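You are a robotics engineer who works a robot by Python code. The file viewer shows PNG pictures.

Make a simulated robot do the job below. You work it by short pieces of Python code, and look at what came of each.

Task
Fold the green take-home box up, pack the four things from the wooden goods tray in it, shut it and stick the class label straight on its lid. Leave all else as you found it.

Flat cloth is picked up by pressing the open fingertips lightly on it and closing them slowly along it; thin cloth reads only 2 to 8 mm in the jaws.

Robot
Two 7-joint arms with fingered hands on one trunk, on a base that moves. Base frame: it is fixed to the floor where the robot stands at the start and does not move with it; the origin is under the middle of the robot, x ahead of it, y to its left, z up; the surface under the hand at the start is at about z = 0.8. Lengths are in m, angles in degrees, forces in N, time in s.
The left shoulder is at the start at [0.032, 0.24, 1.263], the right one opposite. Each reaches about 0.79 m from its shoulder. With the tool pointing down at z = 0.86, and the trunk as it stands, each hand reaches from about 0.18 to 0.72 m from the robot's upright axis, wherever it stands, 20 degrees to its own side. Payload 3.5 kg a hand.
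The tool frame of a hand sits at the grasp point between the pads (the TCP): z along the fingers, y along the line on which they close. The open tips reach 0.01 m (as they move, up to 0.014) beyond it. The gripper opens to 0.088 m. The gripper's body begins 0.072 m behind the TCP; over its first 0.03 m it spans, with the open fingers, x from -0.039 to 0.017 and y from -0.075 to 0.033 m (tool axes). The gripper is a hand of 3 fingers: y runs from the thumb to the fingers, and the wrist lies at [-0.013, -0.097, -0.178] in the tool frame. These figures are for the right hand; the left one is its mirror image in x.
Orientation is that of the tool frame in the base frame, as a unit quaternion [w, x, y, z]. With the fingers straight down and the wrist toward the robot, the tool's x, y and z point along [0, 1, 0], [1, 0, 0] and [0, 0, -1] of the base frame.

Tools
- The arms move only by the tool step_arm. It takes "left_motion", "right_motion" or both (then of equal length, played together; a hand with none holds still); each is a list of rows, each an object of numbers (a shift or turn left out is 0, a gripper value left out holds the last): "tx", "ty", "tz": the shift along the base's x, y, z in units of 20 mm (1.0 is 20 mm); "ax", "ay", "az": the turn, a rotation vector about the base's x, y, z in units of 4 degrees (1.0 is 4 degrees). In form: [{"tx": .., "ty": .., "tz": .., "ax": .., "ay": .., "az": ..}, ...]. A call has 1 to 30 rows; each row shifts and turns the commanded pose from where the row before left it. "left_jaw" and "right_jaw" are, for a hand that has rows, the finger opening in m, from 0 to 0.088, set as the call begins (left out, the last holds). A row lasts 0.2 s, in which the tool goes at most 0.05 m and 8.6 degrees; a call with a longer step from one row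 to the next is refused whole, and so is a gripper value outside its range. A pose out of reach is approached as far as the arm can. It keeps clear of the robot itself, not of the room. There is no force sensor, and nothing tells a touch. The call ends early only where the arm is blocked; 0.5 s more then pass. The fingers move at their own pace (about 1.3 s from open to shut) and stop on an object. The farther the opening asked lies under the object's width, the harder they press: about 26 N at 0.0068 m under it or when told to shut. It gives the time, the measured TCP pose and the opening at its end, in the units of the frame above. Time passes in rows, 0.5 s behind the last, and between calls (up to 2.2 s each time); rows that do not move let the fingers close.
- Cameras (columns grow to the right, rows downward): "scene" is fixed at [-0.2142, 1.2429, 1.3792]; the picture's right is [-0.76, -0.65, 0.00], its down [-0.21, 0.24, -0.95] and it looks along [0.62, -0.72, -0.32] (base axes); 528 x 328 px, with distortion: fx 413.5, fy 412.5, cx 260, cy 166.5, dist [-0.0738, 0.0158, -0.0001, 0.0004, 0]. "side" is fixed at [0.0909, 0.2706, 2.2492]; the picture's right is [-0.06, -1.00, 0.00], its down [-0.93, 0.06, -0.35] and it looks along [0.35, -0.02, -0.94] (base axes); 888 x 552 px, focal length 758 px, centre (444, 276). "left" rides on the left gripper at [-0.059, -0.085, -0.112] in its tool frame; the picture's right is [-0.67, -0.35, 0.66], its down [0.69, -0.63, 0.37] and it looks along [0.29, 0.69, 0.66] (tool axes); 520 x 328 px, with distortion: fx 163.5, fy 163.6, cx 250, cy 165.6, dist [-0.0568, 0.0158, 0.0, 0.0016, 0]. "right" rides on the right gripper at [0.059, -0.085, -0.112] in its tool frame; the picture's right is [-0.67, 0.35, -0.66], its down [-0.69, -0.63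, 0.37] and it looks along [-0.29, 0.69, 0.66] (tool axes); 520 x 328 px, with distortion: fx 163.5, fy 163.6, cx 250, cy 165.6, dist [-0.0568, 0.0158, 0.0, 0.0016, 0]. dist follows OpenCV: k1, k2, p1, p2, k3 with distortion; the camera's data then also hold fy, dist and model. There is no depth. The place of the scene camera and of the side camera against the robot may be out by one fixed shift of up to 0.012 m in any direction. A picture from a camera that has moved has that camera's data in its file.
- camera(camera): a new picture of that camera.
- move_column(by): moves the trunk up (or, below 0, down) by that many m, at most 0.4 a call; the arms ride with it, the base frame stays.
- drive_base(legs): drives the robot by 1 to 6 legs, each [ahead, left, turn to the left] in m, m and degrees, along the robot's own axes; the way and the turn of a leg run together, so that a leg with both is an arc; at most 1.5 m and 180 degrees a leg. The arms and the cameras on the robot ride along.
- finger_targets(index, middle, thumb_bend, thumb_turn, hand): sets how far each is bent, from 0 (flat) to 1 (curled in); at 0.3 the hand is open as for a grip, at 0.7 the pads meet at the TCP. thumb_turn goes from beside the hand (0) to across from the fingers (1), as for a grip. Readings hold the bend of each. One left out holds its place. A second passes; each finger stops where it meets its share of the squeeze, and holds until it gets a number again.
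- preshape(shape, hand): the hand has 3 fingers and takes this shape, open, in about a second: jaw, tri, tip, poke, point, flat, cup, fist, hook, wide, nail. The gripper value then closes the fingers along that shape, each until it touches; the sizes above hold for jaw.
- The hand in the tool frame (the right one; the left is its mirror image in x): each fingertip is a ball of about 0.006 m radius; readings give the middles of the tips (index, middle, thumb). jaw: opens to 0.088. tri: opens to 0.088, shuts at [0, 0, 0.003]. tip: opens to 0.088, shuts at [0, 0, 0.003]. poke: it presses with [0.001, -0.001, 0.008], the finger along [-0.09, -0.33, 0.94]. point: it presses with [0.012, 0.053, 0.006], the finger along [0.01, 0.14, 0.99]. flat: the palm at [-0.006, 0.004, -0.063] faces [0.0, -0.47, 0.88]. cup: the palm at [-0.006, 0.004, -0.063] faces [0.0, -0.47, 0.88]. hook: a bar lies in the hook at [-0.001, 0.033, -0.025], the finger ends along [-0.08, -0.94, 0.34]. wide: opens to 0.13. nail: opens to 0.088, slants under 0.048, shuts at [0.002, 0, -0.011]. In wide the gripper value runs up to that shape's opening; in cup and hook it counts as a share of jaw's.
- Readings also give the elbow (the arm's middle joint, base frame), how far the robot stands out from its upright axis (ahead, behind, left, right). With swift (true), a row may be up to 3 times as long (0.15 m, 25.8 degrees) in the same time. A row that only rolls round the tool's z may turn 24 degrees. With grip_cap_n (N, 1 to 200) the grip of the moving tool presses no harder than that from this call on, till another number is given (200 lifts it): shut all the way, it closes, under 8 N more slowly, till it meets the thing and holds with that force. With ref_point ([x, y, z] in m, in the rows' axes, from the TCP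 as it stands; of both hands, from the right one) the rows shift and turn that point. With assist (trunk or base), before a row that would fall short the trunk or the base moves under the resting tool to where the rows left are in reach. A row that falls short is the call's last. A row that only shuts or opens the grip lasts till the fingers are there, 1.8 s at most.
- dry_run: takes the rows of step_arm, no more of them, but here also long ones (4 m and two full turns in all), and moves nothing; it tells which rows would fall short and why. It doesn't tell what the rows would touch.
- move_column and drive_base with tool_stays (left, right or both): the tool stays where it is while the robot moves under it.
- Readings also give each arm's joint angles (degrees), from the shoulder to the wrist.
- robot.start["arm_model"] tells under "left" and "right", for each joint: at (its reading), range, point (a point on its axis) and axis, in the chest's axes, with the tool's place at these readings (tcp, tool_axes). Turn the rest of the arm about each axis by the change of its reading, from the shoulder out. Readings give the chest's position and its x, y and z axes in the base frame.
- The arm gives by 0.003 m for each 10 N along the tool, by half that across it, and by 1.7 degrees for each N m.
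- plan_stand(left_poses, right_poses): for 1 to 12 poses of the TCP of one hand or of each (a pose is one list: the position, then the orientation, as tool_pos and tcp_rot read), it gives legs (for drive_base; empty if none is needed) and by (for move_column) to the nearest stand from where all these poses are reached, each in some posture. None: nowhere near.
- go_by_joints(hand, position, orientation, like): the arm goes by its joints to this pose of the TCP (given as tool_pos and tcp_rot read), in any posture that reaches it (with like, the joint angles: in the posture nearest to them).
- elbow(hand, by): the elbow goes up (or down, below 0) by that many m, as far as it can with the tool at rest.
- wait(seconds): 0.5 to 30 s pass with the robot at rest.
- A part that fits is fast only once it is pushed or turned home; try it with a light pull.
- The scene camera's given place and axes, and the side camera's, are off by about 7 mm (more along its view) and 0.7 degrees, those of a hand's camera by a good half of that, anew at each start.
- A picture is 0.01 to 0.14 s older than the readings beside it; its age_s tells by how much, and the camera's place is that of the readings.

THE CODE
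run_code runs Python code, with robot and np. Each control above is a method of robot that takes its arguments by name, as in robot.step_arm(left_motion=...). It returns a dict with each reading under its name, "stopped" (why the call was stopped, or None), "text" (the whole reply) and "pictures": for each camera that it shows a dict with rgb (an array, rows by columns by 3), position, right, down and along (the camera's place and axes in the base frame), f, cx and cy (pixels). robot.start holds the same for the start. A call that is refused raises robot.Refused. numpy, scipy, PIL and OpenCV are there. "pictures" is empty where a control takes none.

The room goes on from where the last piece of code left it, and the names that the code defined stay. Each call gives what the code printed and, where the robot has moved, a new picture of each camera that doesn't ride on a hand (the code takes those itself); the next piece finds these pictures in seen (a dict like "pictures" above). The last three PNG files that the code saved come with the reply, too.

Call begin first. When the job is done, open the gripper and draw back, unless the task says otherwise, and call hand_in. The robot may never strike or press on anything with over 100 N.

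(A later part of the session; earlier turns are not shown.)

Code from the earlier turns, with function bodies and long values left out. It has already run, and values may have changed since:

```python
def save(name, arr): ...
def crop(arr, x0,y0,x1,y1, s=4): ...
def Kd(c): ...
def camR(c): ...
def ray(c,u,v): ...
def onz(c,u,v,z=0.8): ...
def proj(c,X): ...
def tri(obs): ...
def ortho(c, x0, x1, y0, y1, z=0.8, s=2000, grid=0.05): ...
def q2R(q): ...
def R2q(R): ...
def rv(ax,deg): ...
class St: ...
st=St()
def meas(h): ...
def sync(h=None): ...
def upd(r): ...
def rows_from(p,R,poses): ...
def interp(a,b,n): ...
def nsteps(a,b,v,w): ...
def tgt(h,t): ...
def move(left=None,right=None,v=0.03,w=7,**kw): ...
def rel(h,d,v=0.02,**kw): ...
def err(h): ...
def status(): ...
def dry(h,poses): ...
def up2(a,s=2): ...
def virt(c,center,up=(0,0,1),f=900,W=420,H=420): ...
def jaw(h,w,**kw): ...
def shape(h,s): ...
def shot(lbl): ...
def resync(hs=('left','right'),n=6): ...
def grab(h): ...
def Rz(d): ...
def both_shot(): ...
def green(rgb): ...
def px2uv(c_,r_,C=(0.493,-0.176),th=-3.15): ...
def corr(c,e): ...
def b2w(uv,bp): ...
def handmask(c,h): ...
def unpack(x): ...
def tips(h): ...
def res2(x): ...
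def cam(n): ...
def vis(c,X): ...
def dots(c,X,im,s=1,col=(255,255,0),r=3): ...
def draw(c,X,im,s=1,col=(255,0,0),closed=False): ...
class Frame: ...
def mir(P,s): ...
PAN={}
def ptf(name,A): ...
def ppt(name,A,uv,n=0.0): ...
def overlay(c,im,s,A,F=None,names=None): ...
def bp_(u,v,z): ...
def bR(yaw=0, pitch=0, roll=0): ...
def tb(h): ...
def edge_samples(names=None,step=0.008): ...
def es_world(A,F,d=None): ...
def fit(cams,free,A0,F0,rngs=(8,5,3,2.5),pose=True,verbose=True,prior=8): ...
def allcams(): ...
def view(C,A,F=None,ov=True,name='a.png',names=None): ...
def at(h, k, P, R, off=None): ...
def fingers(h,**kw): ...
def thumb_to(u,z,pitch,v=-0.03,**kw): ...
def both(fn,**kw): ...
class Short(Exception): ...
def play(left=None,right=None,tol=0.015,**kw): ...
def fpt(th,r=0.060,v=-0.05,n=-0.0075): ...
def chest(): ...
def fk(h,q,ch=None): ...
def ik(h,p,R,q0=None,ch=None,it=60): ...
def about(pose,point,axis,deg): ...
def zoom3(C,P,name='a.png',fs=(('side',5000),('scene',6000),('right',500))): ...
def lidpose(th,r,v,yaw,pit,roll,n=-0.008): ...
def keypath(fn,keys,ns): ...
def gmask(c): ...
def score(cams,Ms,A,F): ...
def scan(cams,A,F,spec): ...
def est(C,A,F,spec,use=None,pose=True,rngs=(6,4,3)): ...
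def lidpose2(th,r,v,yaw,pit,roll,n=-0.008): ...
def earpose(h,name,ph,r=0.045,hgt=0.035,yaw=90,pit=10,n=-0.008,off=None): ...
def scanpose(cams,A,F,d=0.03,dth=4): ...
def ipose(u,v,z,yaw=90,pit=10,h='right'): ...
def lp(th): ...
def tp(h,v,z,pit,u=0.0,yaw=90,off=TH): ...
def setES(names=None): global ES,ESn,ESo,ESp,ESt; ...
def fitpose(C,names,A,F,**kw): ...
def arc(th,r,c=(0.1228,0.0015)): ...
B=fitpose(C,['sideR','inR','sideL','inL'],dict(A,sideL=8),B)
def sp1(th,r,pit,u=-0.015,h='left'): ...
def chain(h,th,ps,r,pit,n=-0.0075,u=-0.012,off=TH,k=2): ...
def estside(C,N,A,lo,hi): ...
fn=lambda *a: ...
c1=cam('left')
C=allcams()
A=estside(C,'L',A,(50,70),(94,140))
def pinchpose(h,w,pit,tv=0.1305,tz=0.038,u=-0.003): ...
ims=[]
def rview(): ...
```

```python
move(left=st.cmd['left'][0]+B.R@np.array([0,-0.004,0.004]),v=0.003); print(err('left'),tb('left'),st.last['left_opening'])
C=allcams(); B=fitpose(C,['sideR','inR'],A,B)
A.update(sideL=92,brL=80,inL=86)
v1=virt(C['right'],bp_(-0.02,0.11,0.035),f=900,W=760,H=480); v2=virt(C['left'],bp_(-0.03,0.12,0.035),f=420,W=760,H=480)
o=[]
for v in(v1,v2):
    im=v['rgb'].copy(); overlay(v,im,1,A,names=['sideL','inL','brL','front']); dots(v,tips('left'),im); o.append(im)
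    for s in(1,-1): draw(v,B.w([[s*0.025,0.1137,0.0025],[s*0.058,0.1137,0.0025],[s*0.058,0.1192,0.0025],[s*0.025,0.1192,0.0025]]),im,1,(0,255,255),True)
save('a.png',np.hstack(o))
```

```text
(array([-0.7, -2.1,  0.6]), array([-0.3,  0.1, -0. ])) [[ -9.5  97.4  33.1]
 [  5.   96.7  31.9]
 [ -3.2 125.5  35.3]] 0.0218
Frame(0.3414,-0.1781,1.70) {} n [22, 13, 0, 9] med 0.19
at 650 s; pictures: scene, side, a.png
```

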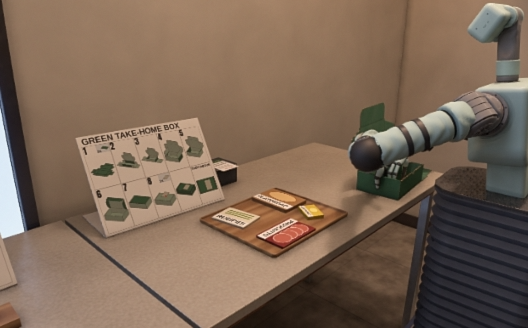

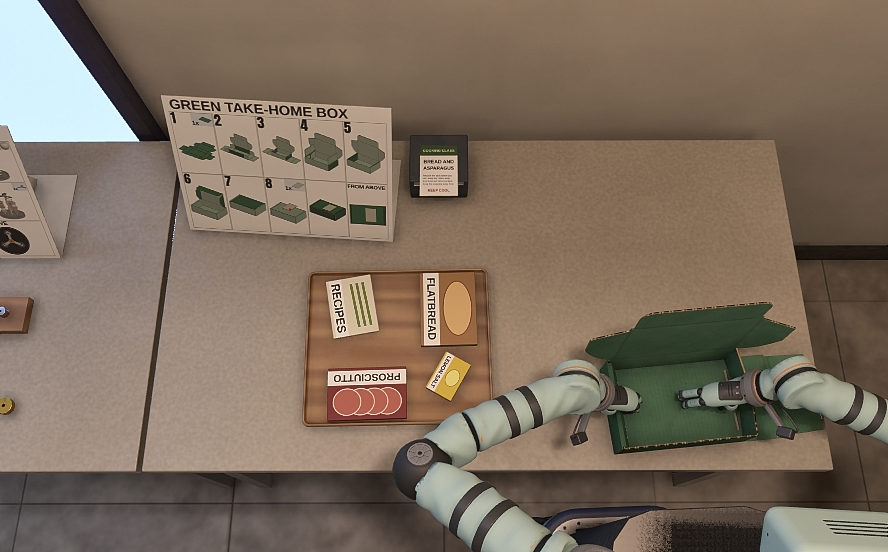

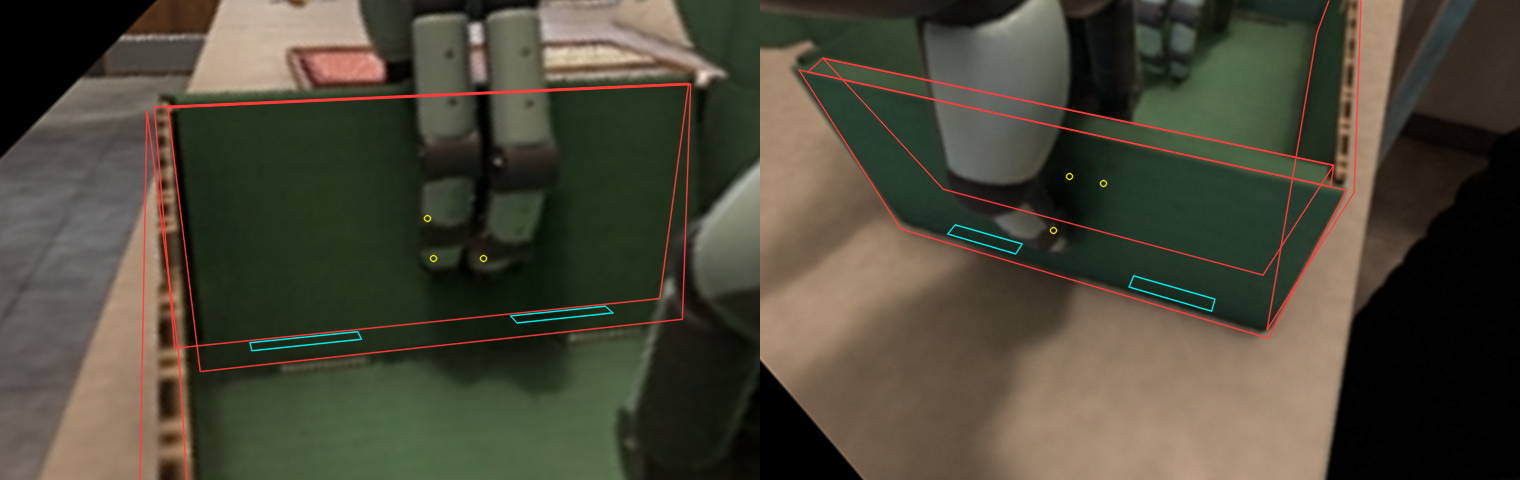

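```python
ims=[]
P0=st.cmd['left']; piv=tips('left')[2]
for a in (5,10,15):
    P=about(P0,piv,B.R[:,0],-a); P=(P[0]+[0,0,0.0002*a],P[1])
    move(left=P,v=0.002,w=2); print(a,st.last['left_opening'],tb('left')[[0,2]].ravel(),err('left')[0]); ims.append(rview())
save('a.png',np.hstack(ims))
```

```text
5 0.0199 [ -6.5 102.6  33.8  -1.6 126.3  34. ] [-0.4  0.3 -2.1]
10 0.0099 [ -7.3 108.6  35.6  -2.1 125.1  34.1] [-0.1  1.7 -2.6]
15 0.01 [ -7.  108.3  36.6  -1.8 124.6  33.8] [ 0.2  1.3 -4.1]
at 654 s; pictures: scene, side, a.png
```

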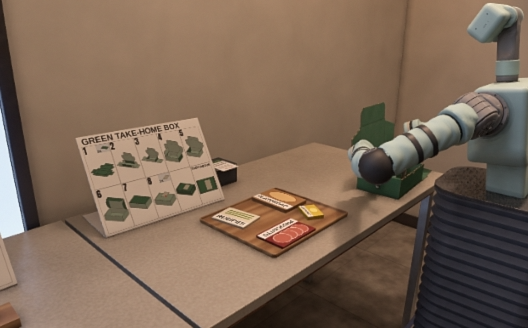

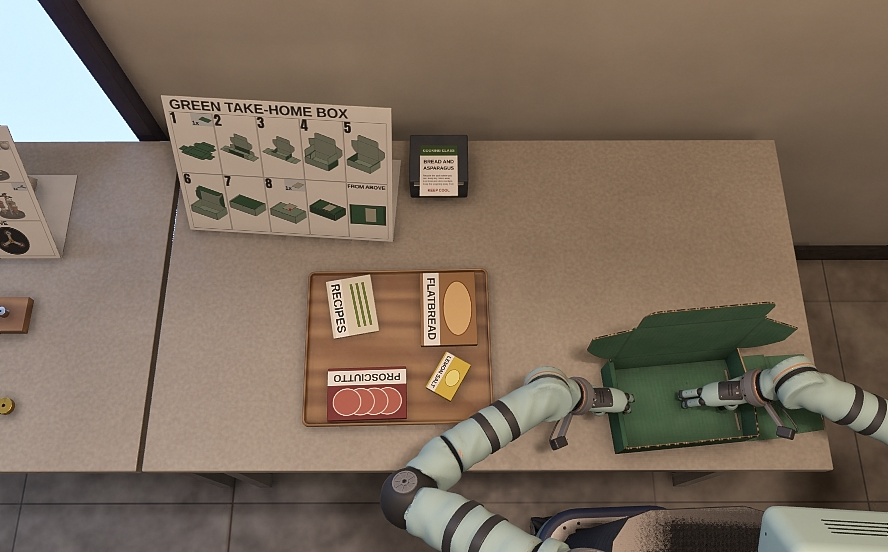

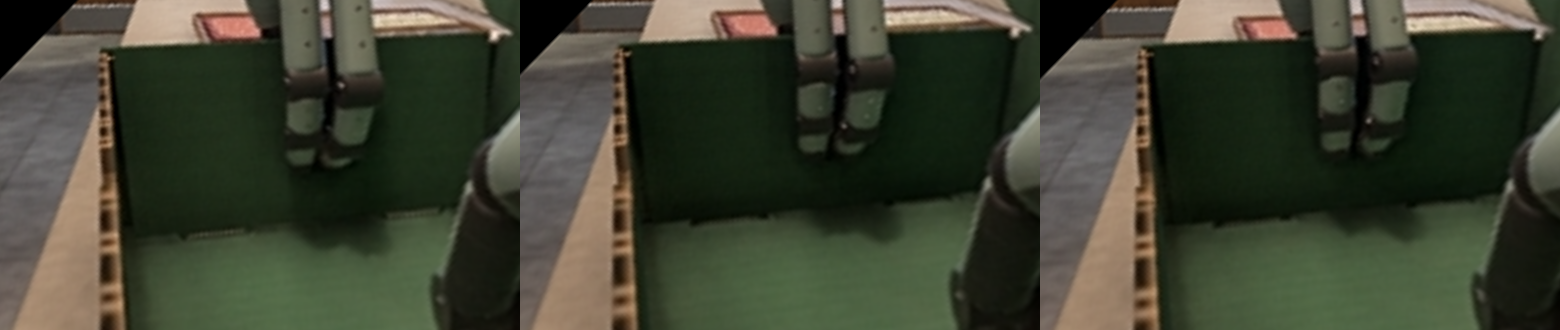

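```python
P=about(P0,piv,B.R[:,0],2); move(left=(P[0]+B.R@np.array([0,0.003,-0.001]),P[1]),v=0.002,w=3); print(st.last['left_opening'],err('left')[0])
jaw('left',0.045); rel('left',[0,0,0.07],v=0.012); upd(robot.wait(seconds=1))
move(left=(bp_(0.0,0.20,0.13),bR(-75)))
C=allcams(); A.update(sideL=90,brL=90,inL=90); B=fitpose(C,['sideR','inR'],A,B); A,_=est(C,A,B,dict(back=(80,98),lid=(-10,10),front=(80,98),dustR=(0,25)),pose=False); view(C,A); save('b.png',rview())
```

```text
0.0103 [ 0.3 -0.8  1.4]
Frame(0.3421,-0.1917,1.58) {} n [20, 11, 20, 3] med 0.3
Frame(0.3421,-0.1917,1.58) {'back': (88.1, 18), 'lid': (-4.0, 1), 'front': (94.9, 68), 'dustR': (11.5, 43)} n [71, 182, 162, 86] med 0.75
at 660 s; pictures: scene, side, a.png, b.png
```

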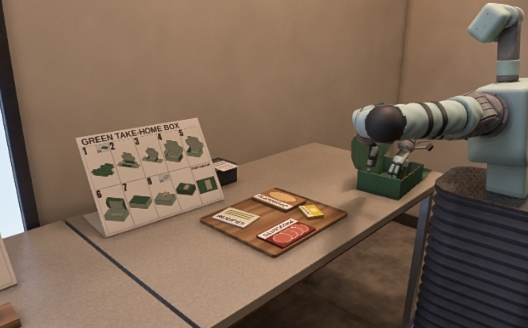

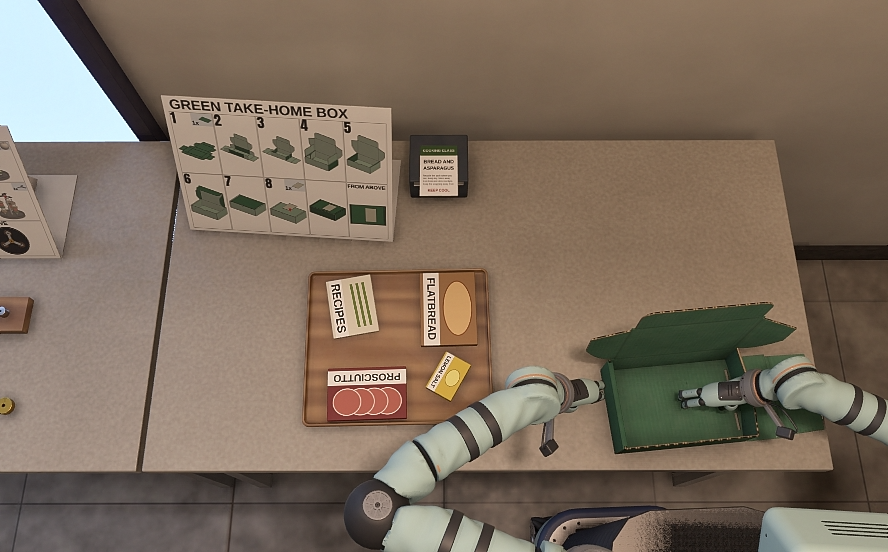

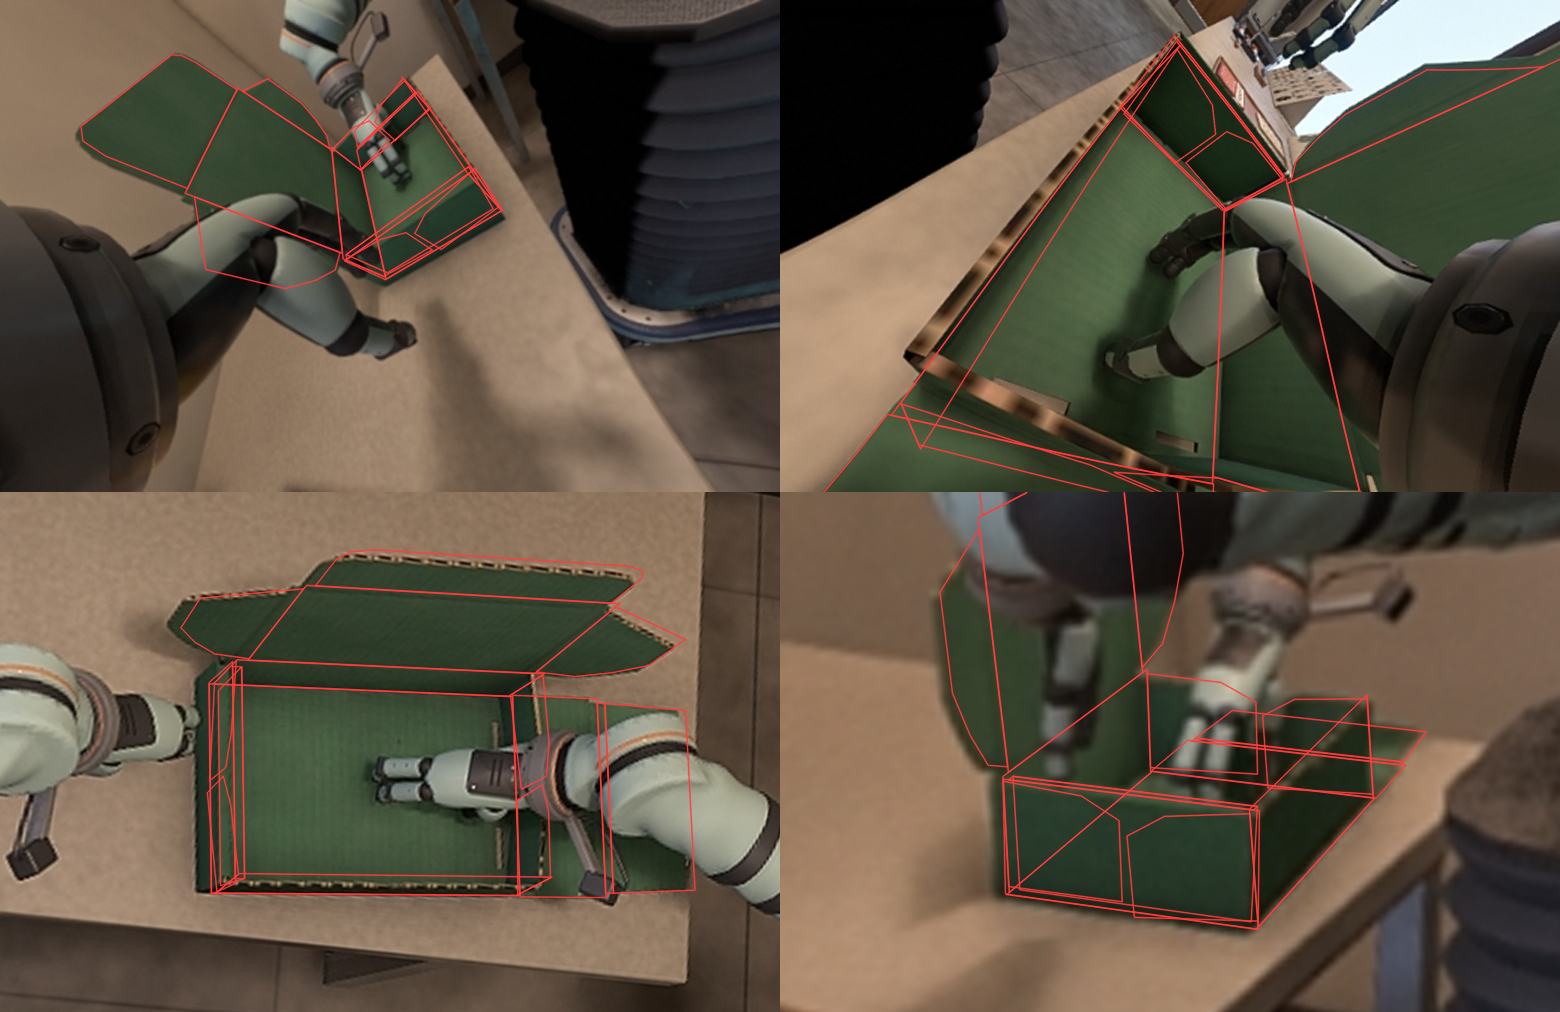

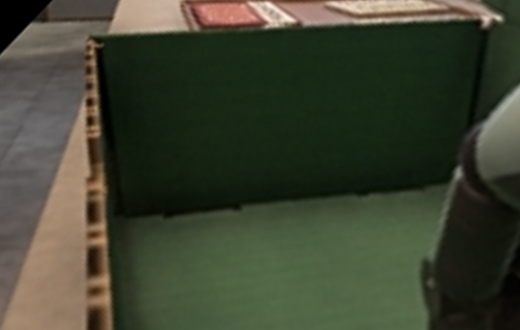

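```python
B=Frame(0.342,-0.178,1.6); A.update(back=87.5,lid=-1,front=89,dustR=13)
rel('right',[0,0,0.11],v=0.015); move(right=(bp_(-0.03,-0.30,0.14),bR(80)))
move(left=(bp_(0.0,0.1195,0.11),bR(-90))); move(left=bp_(0.0,0.1195,0.05),v=0.012)
jaw('left',0.0,grip_cap_n=18); print(st.last['left_opening'],tb('left'))
Bn=Frame(0.355,-0.222,0.0); pl=(B.l(st.cmd['left'][0]),B.R.T@st.cmd['left'][1]); B=Bn
move(left=(B.w(pl[0])+[0,0,0.001],B.R@pl[1]),v=0.006,w=1); rel('left',[0,0,-0.001])
jaw('left',0.06); rel('left',[0,0,0.06],v=0.015)
C=allcams(); B=fitpose(C,['sideR','inR','lid','dustL','dustR','tuck','sideL'],A,B,rngs=(10,6,3))
move(left=(bp_(-0.01,0.055,0.11),bR(-80))); move(left=bp_(-0.01,0.055,0.025),v=0.02); move(left=bp_(-0.01,0.055,0.006),v=0.005); print(err('left'))
C=allcams(); B=fitpose(C,['sideR','inR'],A,B,rngs=(5,3)); A,_=est(C,A,B,dict(back=(80,98),lid=(-10,10),dustR=(0,25)),pose=False); view(C,A)
```

```text
0.0058 [[ -9.6 114.8  45.5]
 [  8.5 114.1  46.3]
 [ -1.6 131.8  46.6]]
Frame(0.3484,-0.2198,-2.84) {} n [143, 70, 90, 114] med 0.61
(array([ 0.2, -0.1,  6.3]), array([-0.2,  0.1, -0.3]))
Frame(0.3492,-0.2207,-2.82) {} n [53, 30, 10, 45] med 0.53
Frame(0.3492,-0.2207,-2.82) {'back': (86.8, 17), 'lid': (0.3, 1), 'dustR': (13.5, 61)} n [176, 254, 66, 177] med 0.66
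at 680 s; pictures: scene, side, a.png
```

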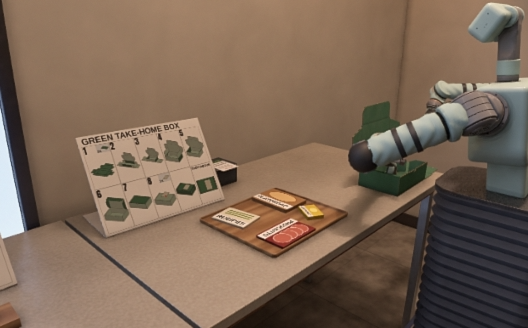

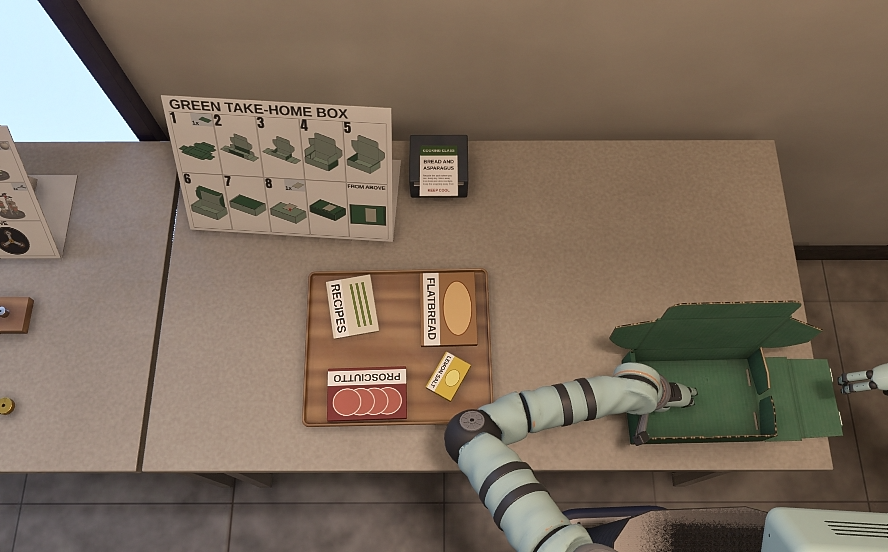

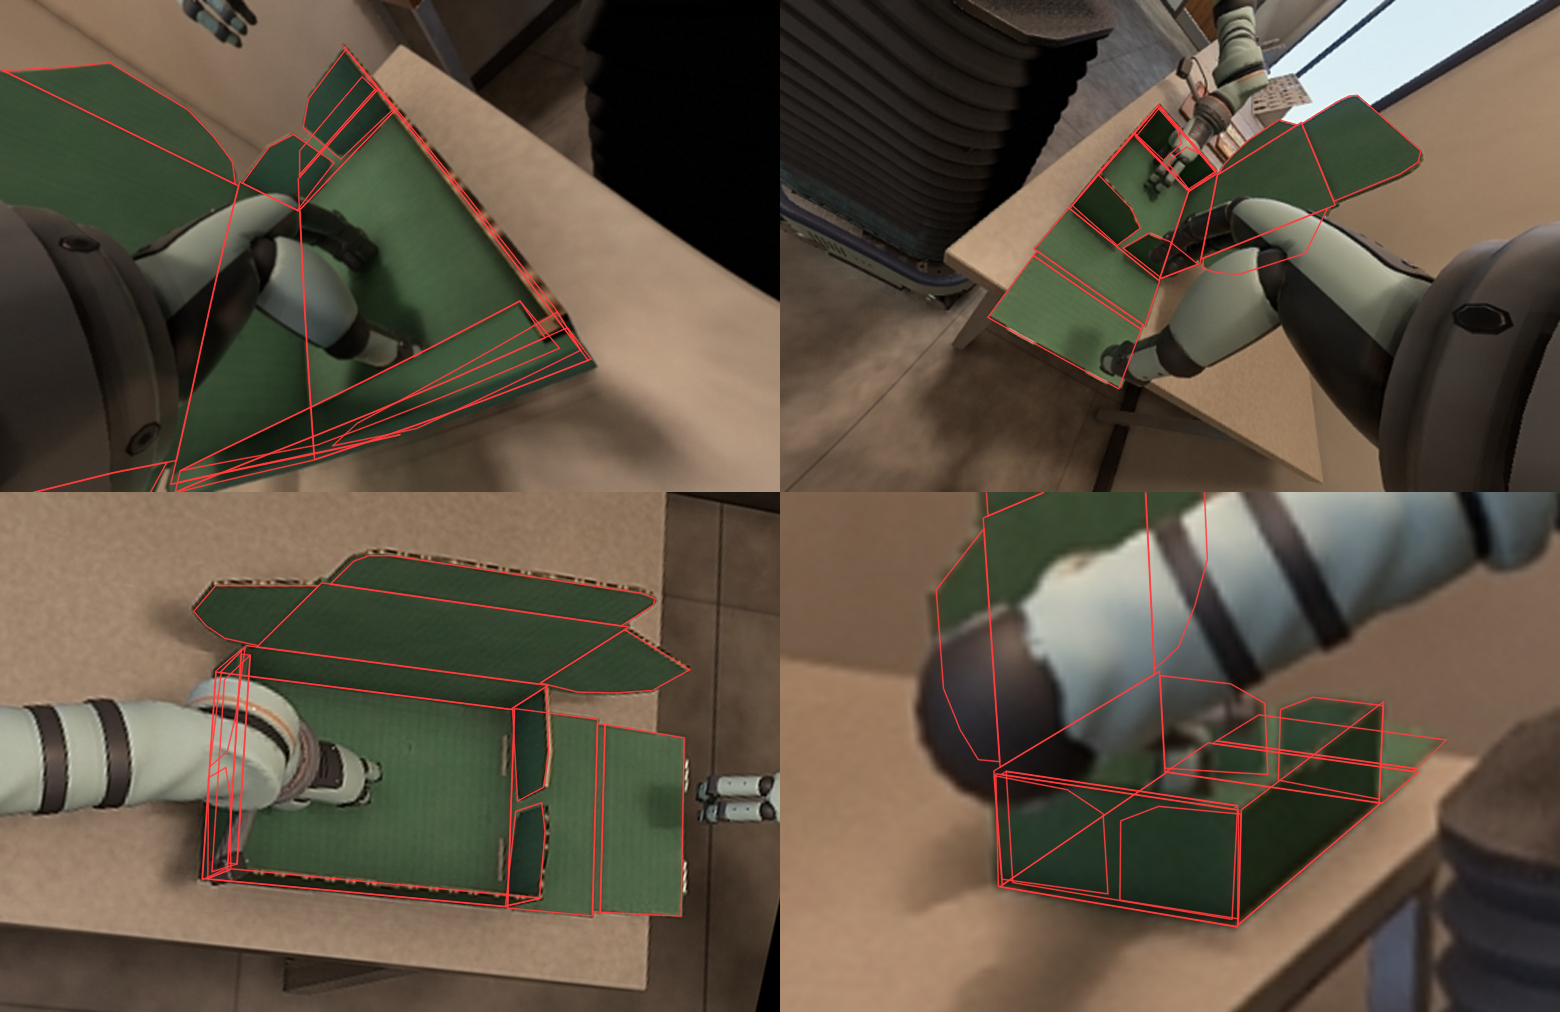

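```python
shape('right','point'); IF=np.array([0.0115,0.052,0.0])
move(right=ipose(0.03,-0.20,0.17,60,20),v=0.02); move(right=ipose(0.05,-0.16,0.17,50,25),v=0.02)
play(right=[ipose(u,-0.16,z,50,25) for u,z in zip(np.linspace(0.06,0.15,12),np.linspace(0.17,0.152,12))]); upd(robot.wait(seconds=1.5))
C=allcams(); A1,_=est(C,A,B,dict(lid=(-45,0),back=(75,92),dustR=(-30,20)),pose=False)
move(right=ipose(0.05,-0.16,0.17,50,25),v=0.012); move(right=ipose(0.0,-0.28,0.12,80,20),v=0.02)
C=allcams(); A,_=est(C,A,B,dict(lid=(-35,5),back=(78,92),dustR=(-20,20)),pose=False); B=fitpose(C,['sideR','inR'],A,B,rngs=(5,3))
print(ppt('dustR',A,PAN['dustR'][3]))
```

```text
Frame(0.3492,-0.2207,-2.82) {'lid': (-17.0, 26), 'back': (85.7, 26), 'dustR': (-34.9, 41)} n [168, 258, 108, 99] med 0.64
Frame(0.3492,-0.2207,-2.82) {'lid': (-4.2, 11), 'back': (84.9, 22), 'dustR': (-21.7, 65)} n [183, 261, 91, 183] med 0.69
Frame(0.3499,-0.2227,-2.78) {} n [46, 30, 18, 32] med 0.52
[[ 0.0862 -0.1115  0.0782]
 [ 0.0977 -0.137   0.0859]
 [ 0.109  -0.1556  0.1089]
 [ 0.1199 -0.171   0.1372]
 [ 0.1294 -0.171   0.1952]
 [ 0.1096 -0.1115  0.2209]]
at 694 s; pictures: scene, side
```

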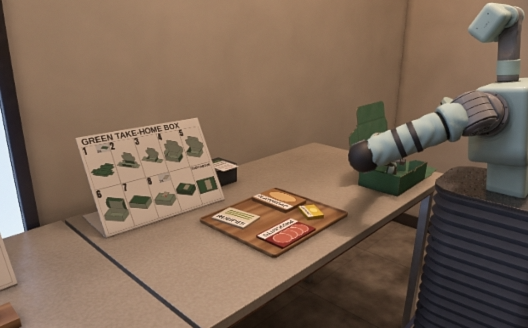

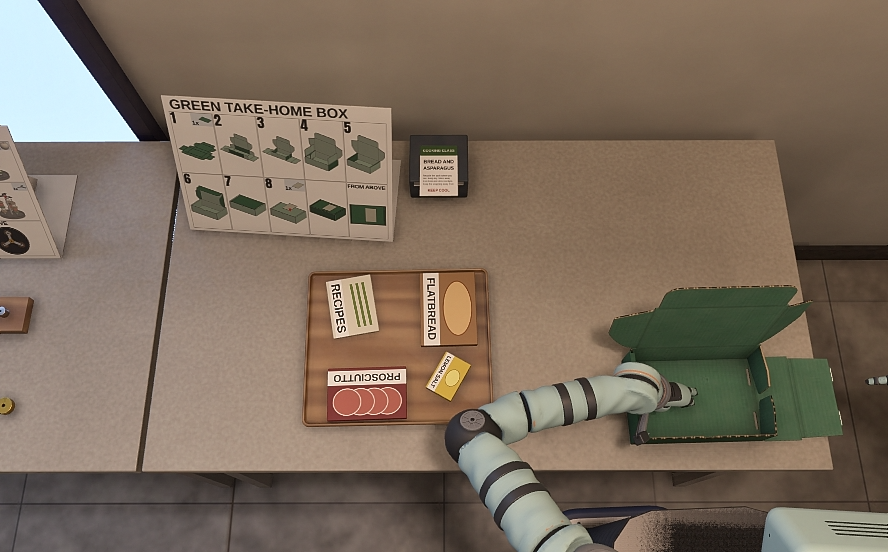

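```python
B=Frame(0.3495,-0.2212,-2.8)
shape('right','nail'); jaw('right',0.045); print(st.last['right_fingertips'])
L=[tp('right',0.30,0.04,22,u=-0.012),tp('right',0.295,-0.009,22,u=-0.012),tp('right',0.259,-0.009,22,u=-0.012),sp1(30,0.135,27,h='right'),sp1(58,0.133,18,h='right')]
t=dry('right',L); print(t)
if t.startswith('every'):
    move(right=L[0],v=0.02); move(right=L[1],v=0.012); move(right=L[2],v=0.008); print(tb('right'),err('right'))
    play(right=keypath(lambda *a: sp1(*a,h='right'),[(-4.4,0.1365,22),(5,0.136,28),(30,0.135,27),(58,0.133,18)],[5,8,9]))
    C=allcams(); A=estside(C,'R',A,(35,0),(65,45)); view(C,A); status()
```

```text
[[0.0009, 0.0285, -0.0113], [-0.0074, -0.0029, -0.0409], [0.0007, -0.0284, -0.0111]]
every row is in reach
right fingertips at the last pose, as now bent (base frame): [[0.328, -0.358, 0.934], [0.335, -0.397, 0.952], [0.326, -0.411, 0.916]]
[[ -10.6 -206.4   14.9]
 [  -2.6 -246.7   30.5]
 [ -10.6 -258.9   -7. ]] (array([ 2. , -0.9,  2. ]), array([ 0.2,  0.2, -0.4]))
Frame(0.3495,-0.2212,-2.80) {'sideR': (55.9, 33), 'inR': (5.3, 75)} n [42, 16, 27, 23] med 0.44
side 55.9 top 12.8
left [ 0.3416 -0.1644  0.8123] err [ 0.4 -0.   6.3] [-0.3 -0.1 -0.3] open 0.0578 q [57.4, 42.6, -70.1, 112.8, 76.8, -57.2, 13.0] elb [0.2735, 0.2153, 1.0218]
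right [ 0.3276 -0.381   0.9142] err [1.  1.4 1.3] [ 0.3 -0.1 -0.6] open 0.0446 q [18.8, 67.0, -16.6, 117.0, 134.7, -74.5, -40.1] elb [0.0785, -0.6693, 1.0366]
at 706 s; pictures: scene, side, a.png
```

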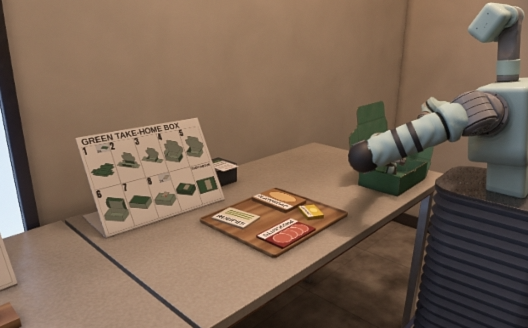

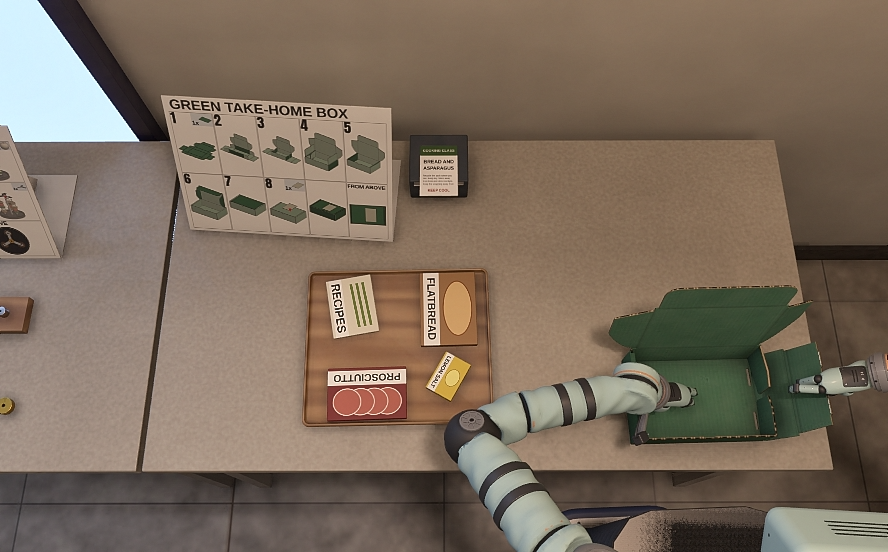

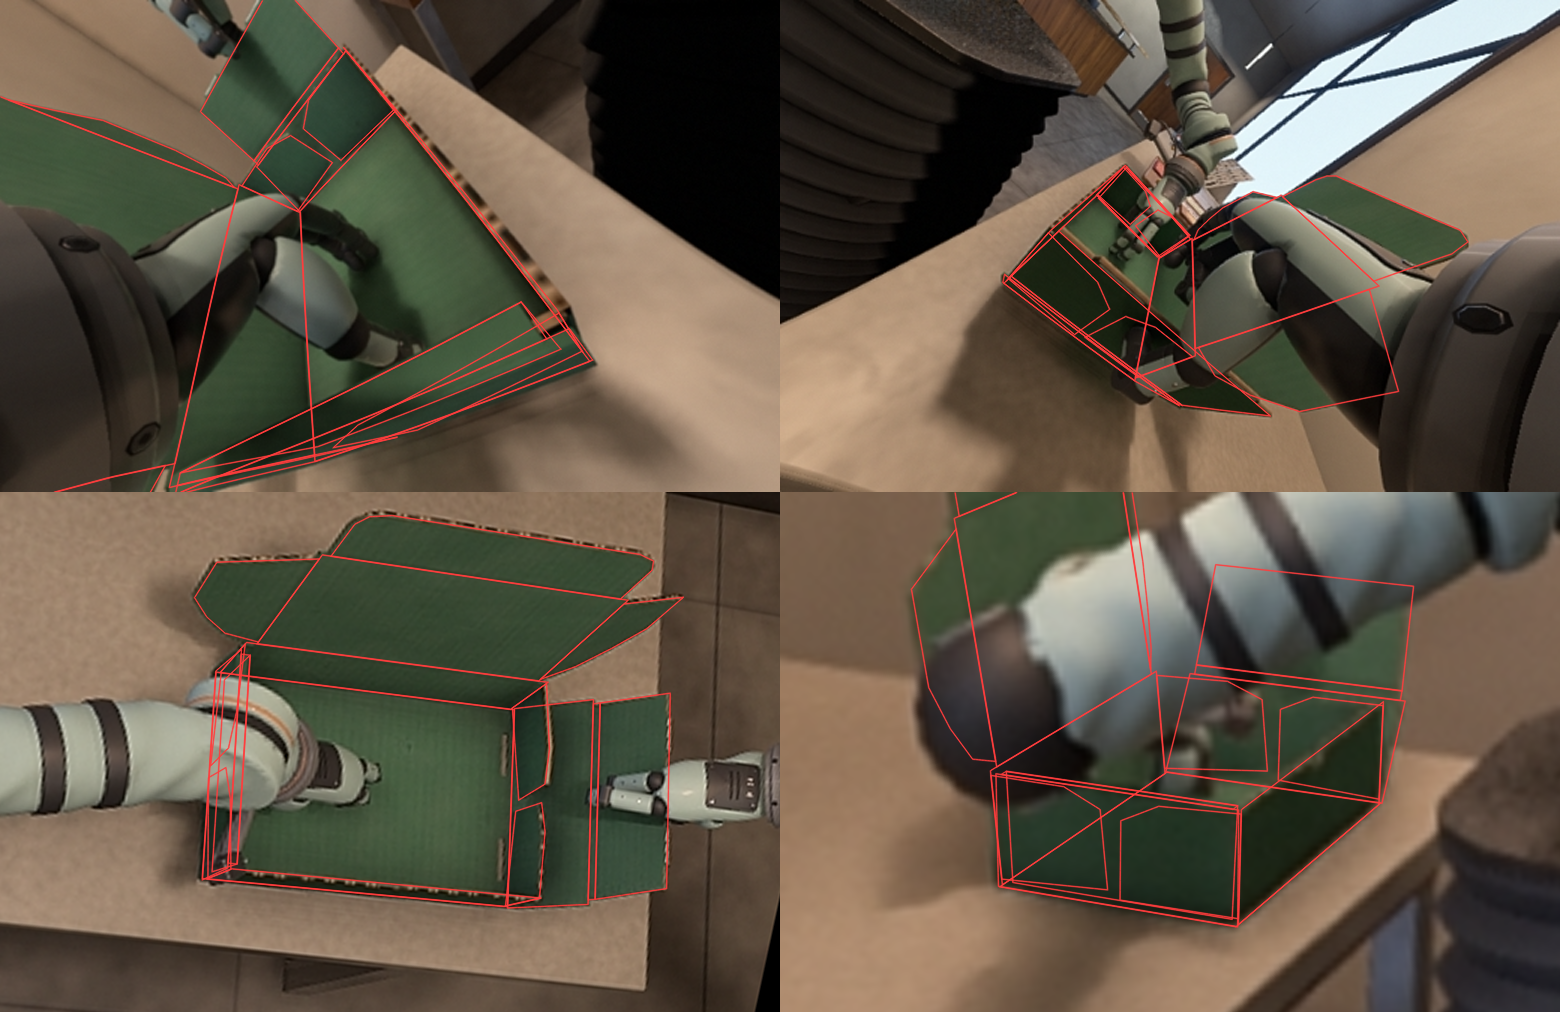

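```python
fn=lambda *a: chain('right',*a,u=0.0)
play(right=keypath(fn,[(56,13,0.055,18),(77,24,0.055,10),(90,40,0.055,5),(90,80,0.054,-3),(92,102,0.053,-5)],[8,6,8,6]))
C=allcams(); A.update(sideR=92,brR=50,inR=50); view(C,A,names=['sideR','inR','back','front']); print(tb('right'),err('right'))
```

```text
[[ -0.6  -3.1  69.6]
 [  7.6 -31.8 101.8]
 [ -0.4 -59.8  74. ]] (array([0.1, 1.1, 1.4]), array([ 0.1,  0.1, -0.3]))
at 712 s; pictures: scene, side, a.png
```

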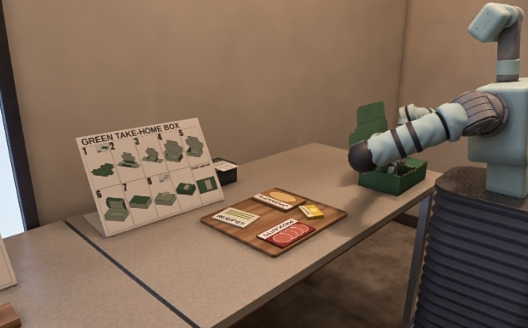

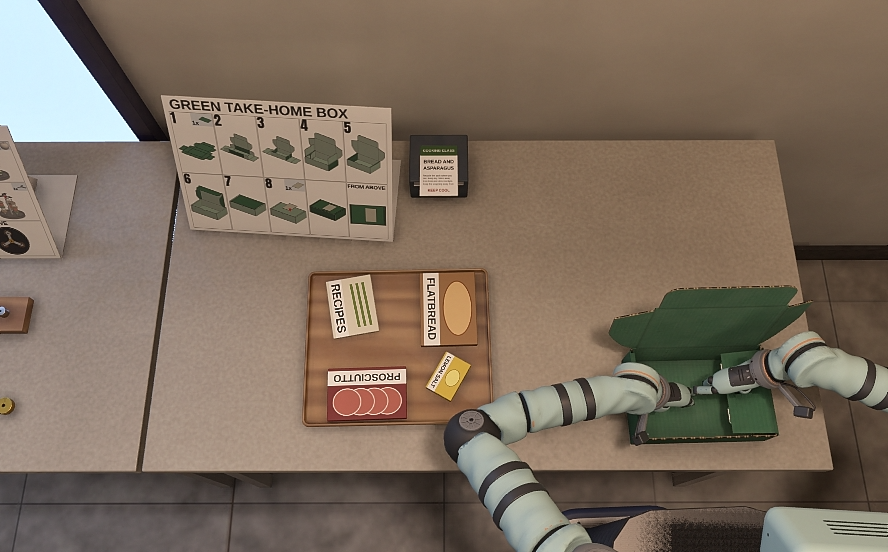

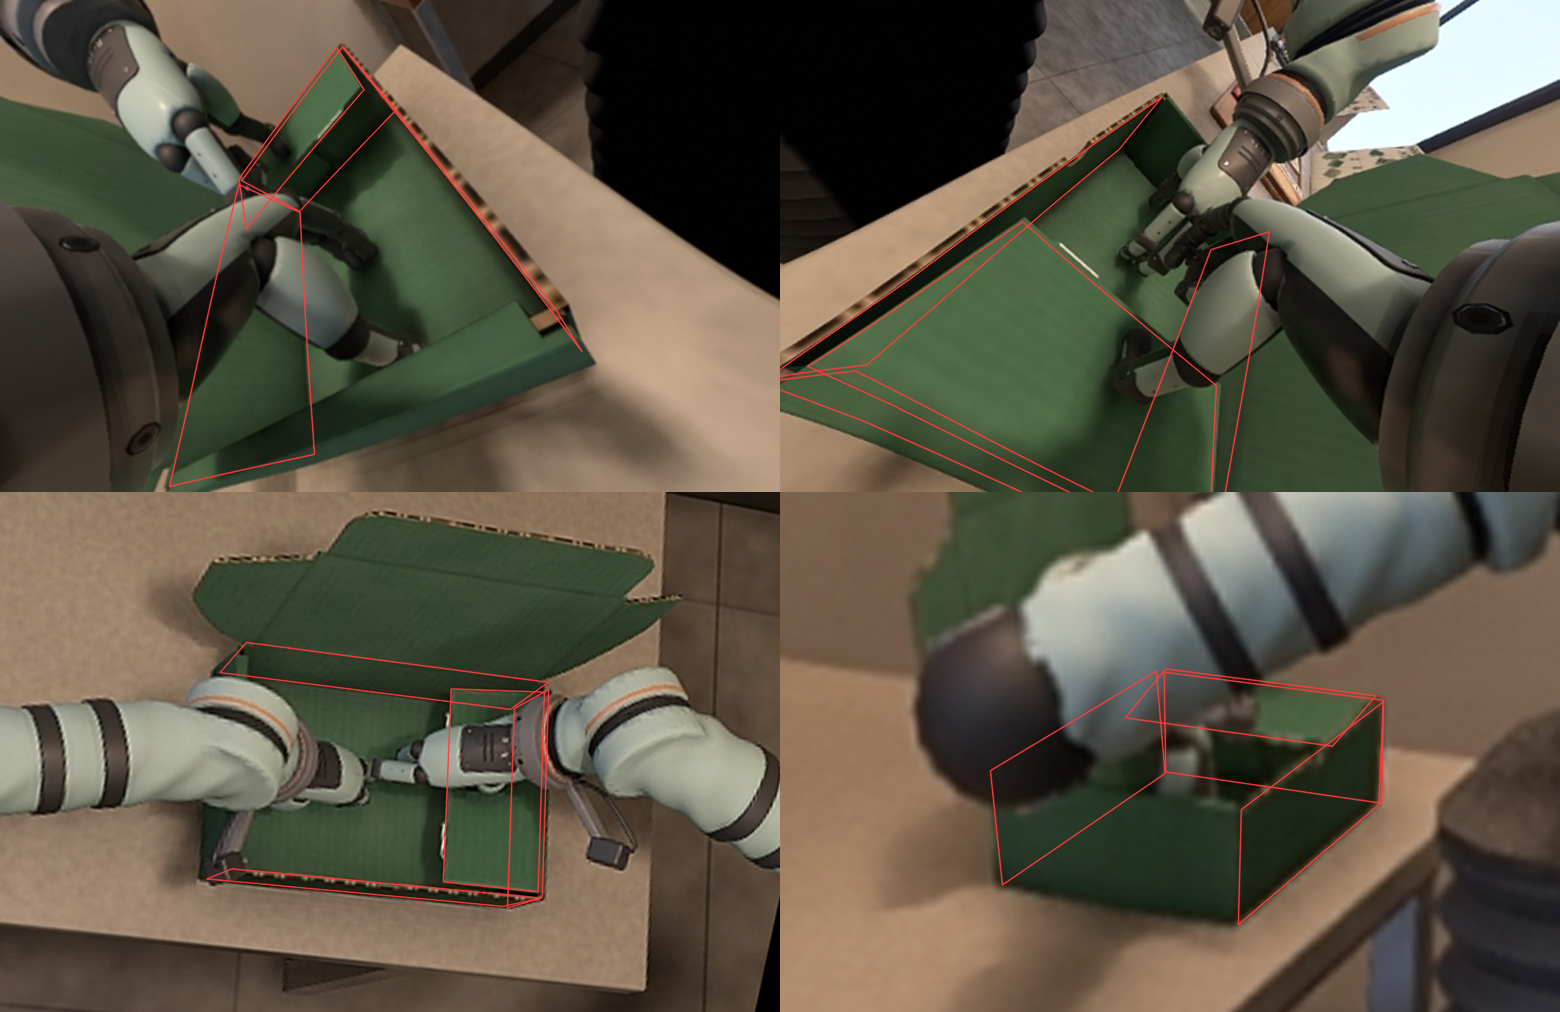

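```python
fn=lambda *a: chain('right',*a[:4],u=a[4])
play(right=keypath(fn,[(92,102,0.053,-5,0.0),(92,108,0.052,-6,0.022),(92,130,0.054,-11,0.024)],[5,7]))
move(right=tp('right',0.074,0.035,-10,u=0.024),v=0.003); print(tb('right'),err('right')); upd(robot.wait(seconds=1.5))
c1=cam('right')
play(right=keypath(fn,[(92,132,0.052,-10,0.024),(92,105,0.05,-8,0.024),(88,75,0.048,0,0.015),(75,60,0.048,8,0.005)],[5,6,5]))
move(right=tp('right',0.19,0.16,20,u=0),v=0.015); move(right=tp('right',0.23,0.11,25,u=0),v=0.02)
shape('right','jaw')
C=allcams(); A=estside(C,'R',A,(50,80),(94,140)); view(C,A,names=['sideR','inR','back','front','base'])
```

```text
[[ 23.6 -13.4  26.3]
 [ 31.5 -39.2  61. ]
 [ 23.5 -69.8  36.2]] (array([0.3, 3.7, 1.1]), array([-0.2, -0.1, -0.6]))
Frame(0.3495,-0.2212,-2.80) {'sideR': (68.0, 46), 'inR': (48.7, 69)} n [51, 7, 43, 14] med 0.39
side 68.0 top 98.7
at 726 s; pictures: scene, side, a.png
```

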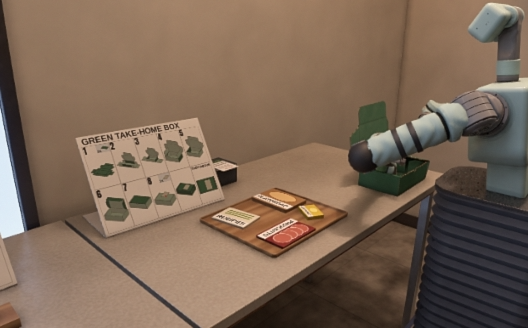

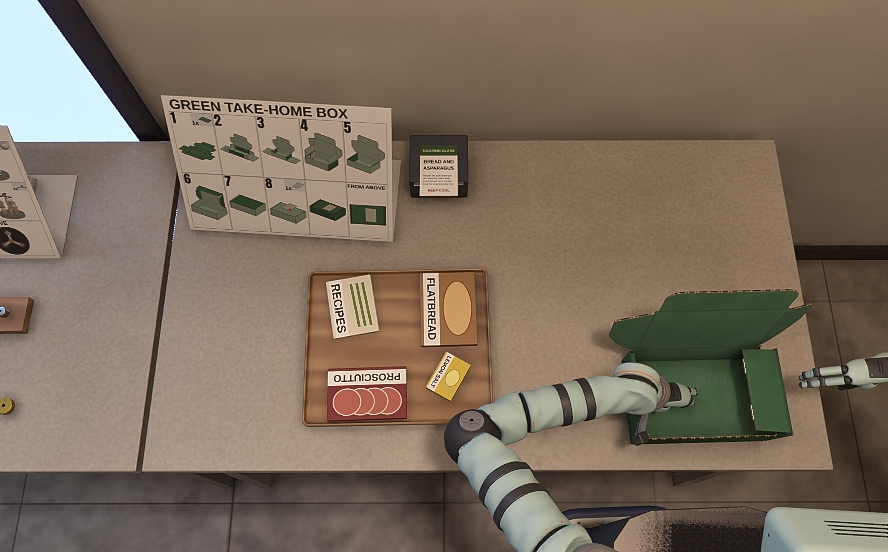

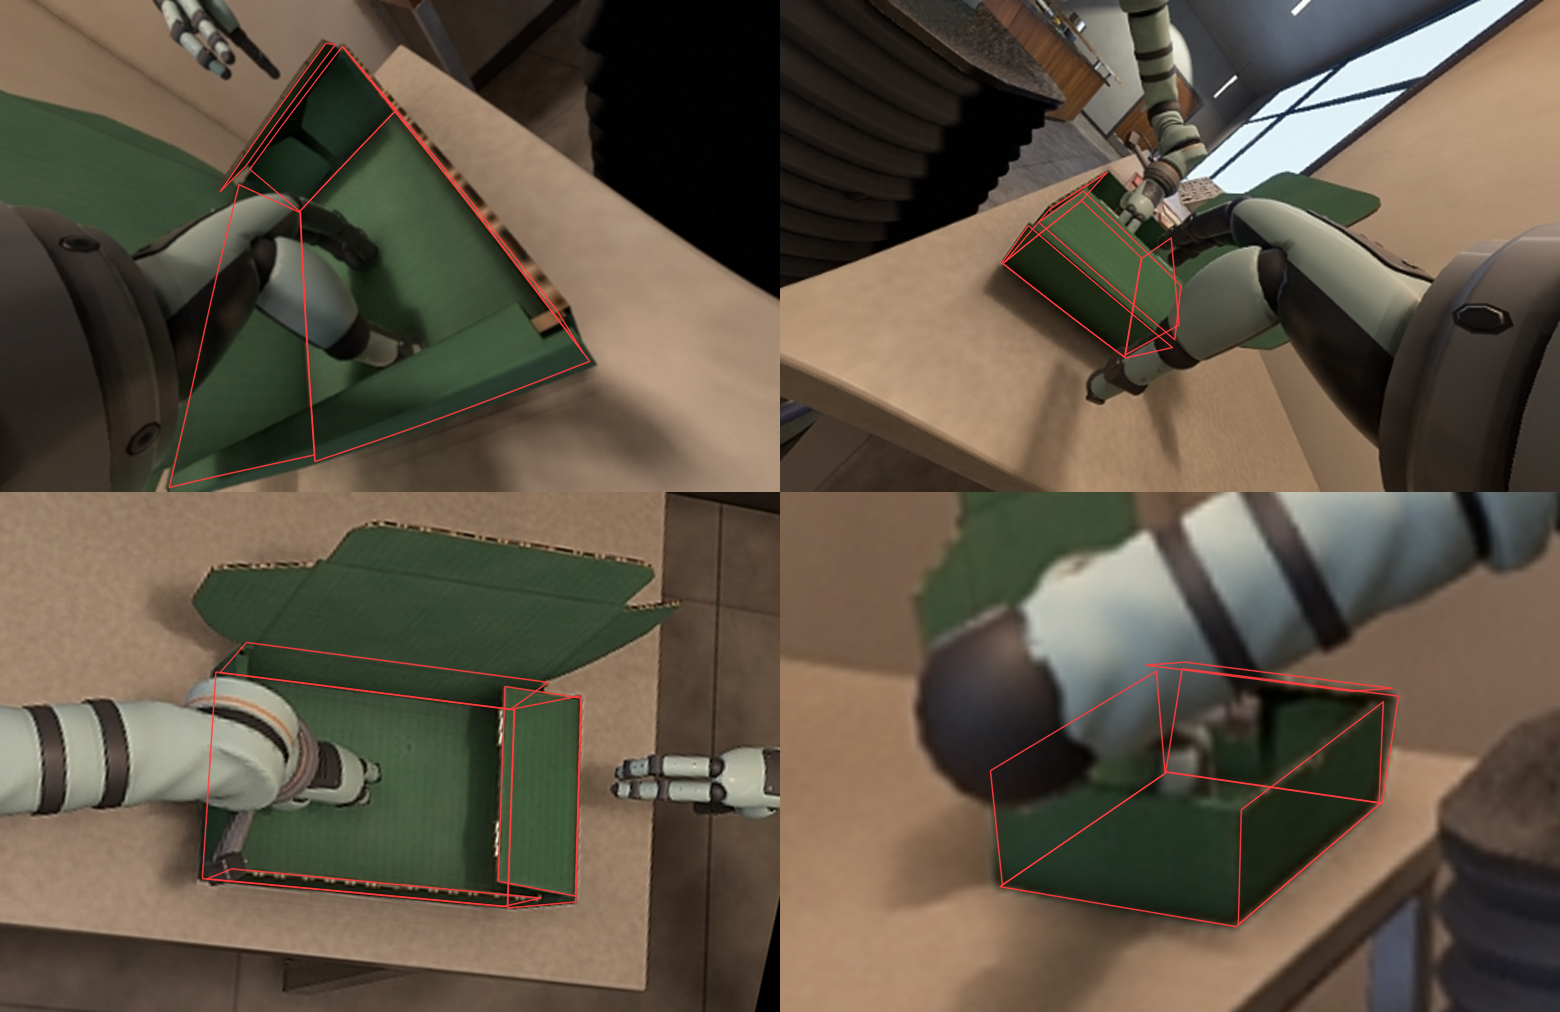

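```python
L=[pinchpose('right',0.088,42,0.175,0.07),pinchpose('right',0.088,42,0.16,0.04),pinchpose('right',0.088,36)]
t=dry('right',L); print(t)
def lview(): return virt(cam('left'),bp_(-0.02,-0.11,0.03),f=650,W=520,H=330)['rgb']
if t.startswith('every'):
    move(right=L[0],v=0.015); move(right=L[1],v=0.01); move(right=L[2],v=0.004); print(tb('right'),err('right'))
    ims=[lview()]
    for w,pit,tz in[(0.076,35,.038),(0.066,33,.038),(0.058,28,.038),(0.052,22,.038),(0.046,15,.038),(0.040,9,.038),(0.033,3,0.036),(0.027,0,0.034)]:
        move(right=pinchpose('right',w,pit,tv=0.1295,tz=tz),v=0.004,w=3,right_jaw=w,grip_cap_n=26)
        print(w,st.last['right_opening'],tb('right')[[0,2]].ravel(),err('right')[0])
        if w in(0.046,0.027): ims.append(lview())
    save('a.png',np.hstack(ims))
```

```text
every row is in reach
right fingertips at the last pose, as now bent (base frame): [[0.34, -0.27, 0.898], [0.354, -0.272, 0.896], [0.34, -0.35, 0.84]]
[[  -6.4  -51.    97. ]
 [   7.9  -49.5   97. ]
 [  -2.6 -132.3   39.7]] (array([ 1.7, -0.3,  1. ]), array([ 0.3,  0.3, -0.1]))
0.076 0.0786 [  -6.1  -60.4   85.4   -1.5 -129.1   38.5] [ 1.5 -0.3  0.8]
0.066 0.077 [  -5.4  -62.6   80.3    0.3 -126.5   37.6] [2.7 1.8 2.2]
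0.058 0.0714 [  -6.9  -66.3   69.2   -2.1 -129.8   35.1] [1.6 0.7 0.2]
0.052 0.0702 [  -6.4  -66.4   62.8   -2.4 -130.4   37.2] [1.5 1.2 2. ]
0.046 0.0688 [  -7.3  -68.    53.7   -1.7 -132.4   35.9] [0.6 0.2 1.4]
0.04 0.0678 [  -7.6  -68.7   47.1   -2.3 -134.1   35.9] [0.3 1.9 1.5]
0.033 0.0678 [  -7.5  -72.2   37.7   -2.1 -138.5   33.6] [0.4 1.4 0.5]
0.027 0.0682 [  -9.   -76.2   33.5   -3.3 -143.1   33.2] [-0.9 -0.1  1.6]
at 740 s; pictures: scene, side, a.png
```

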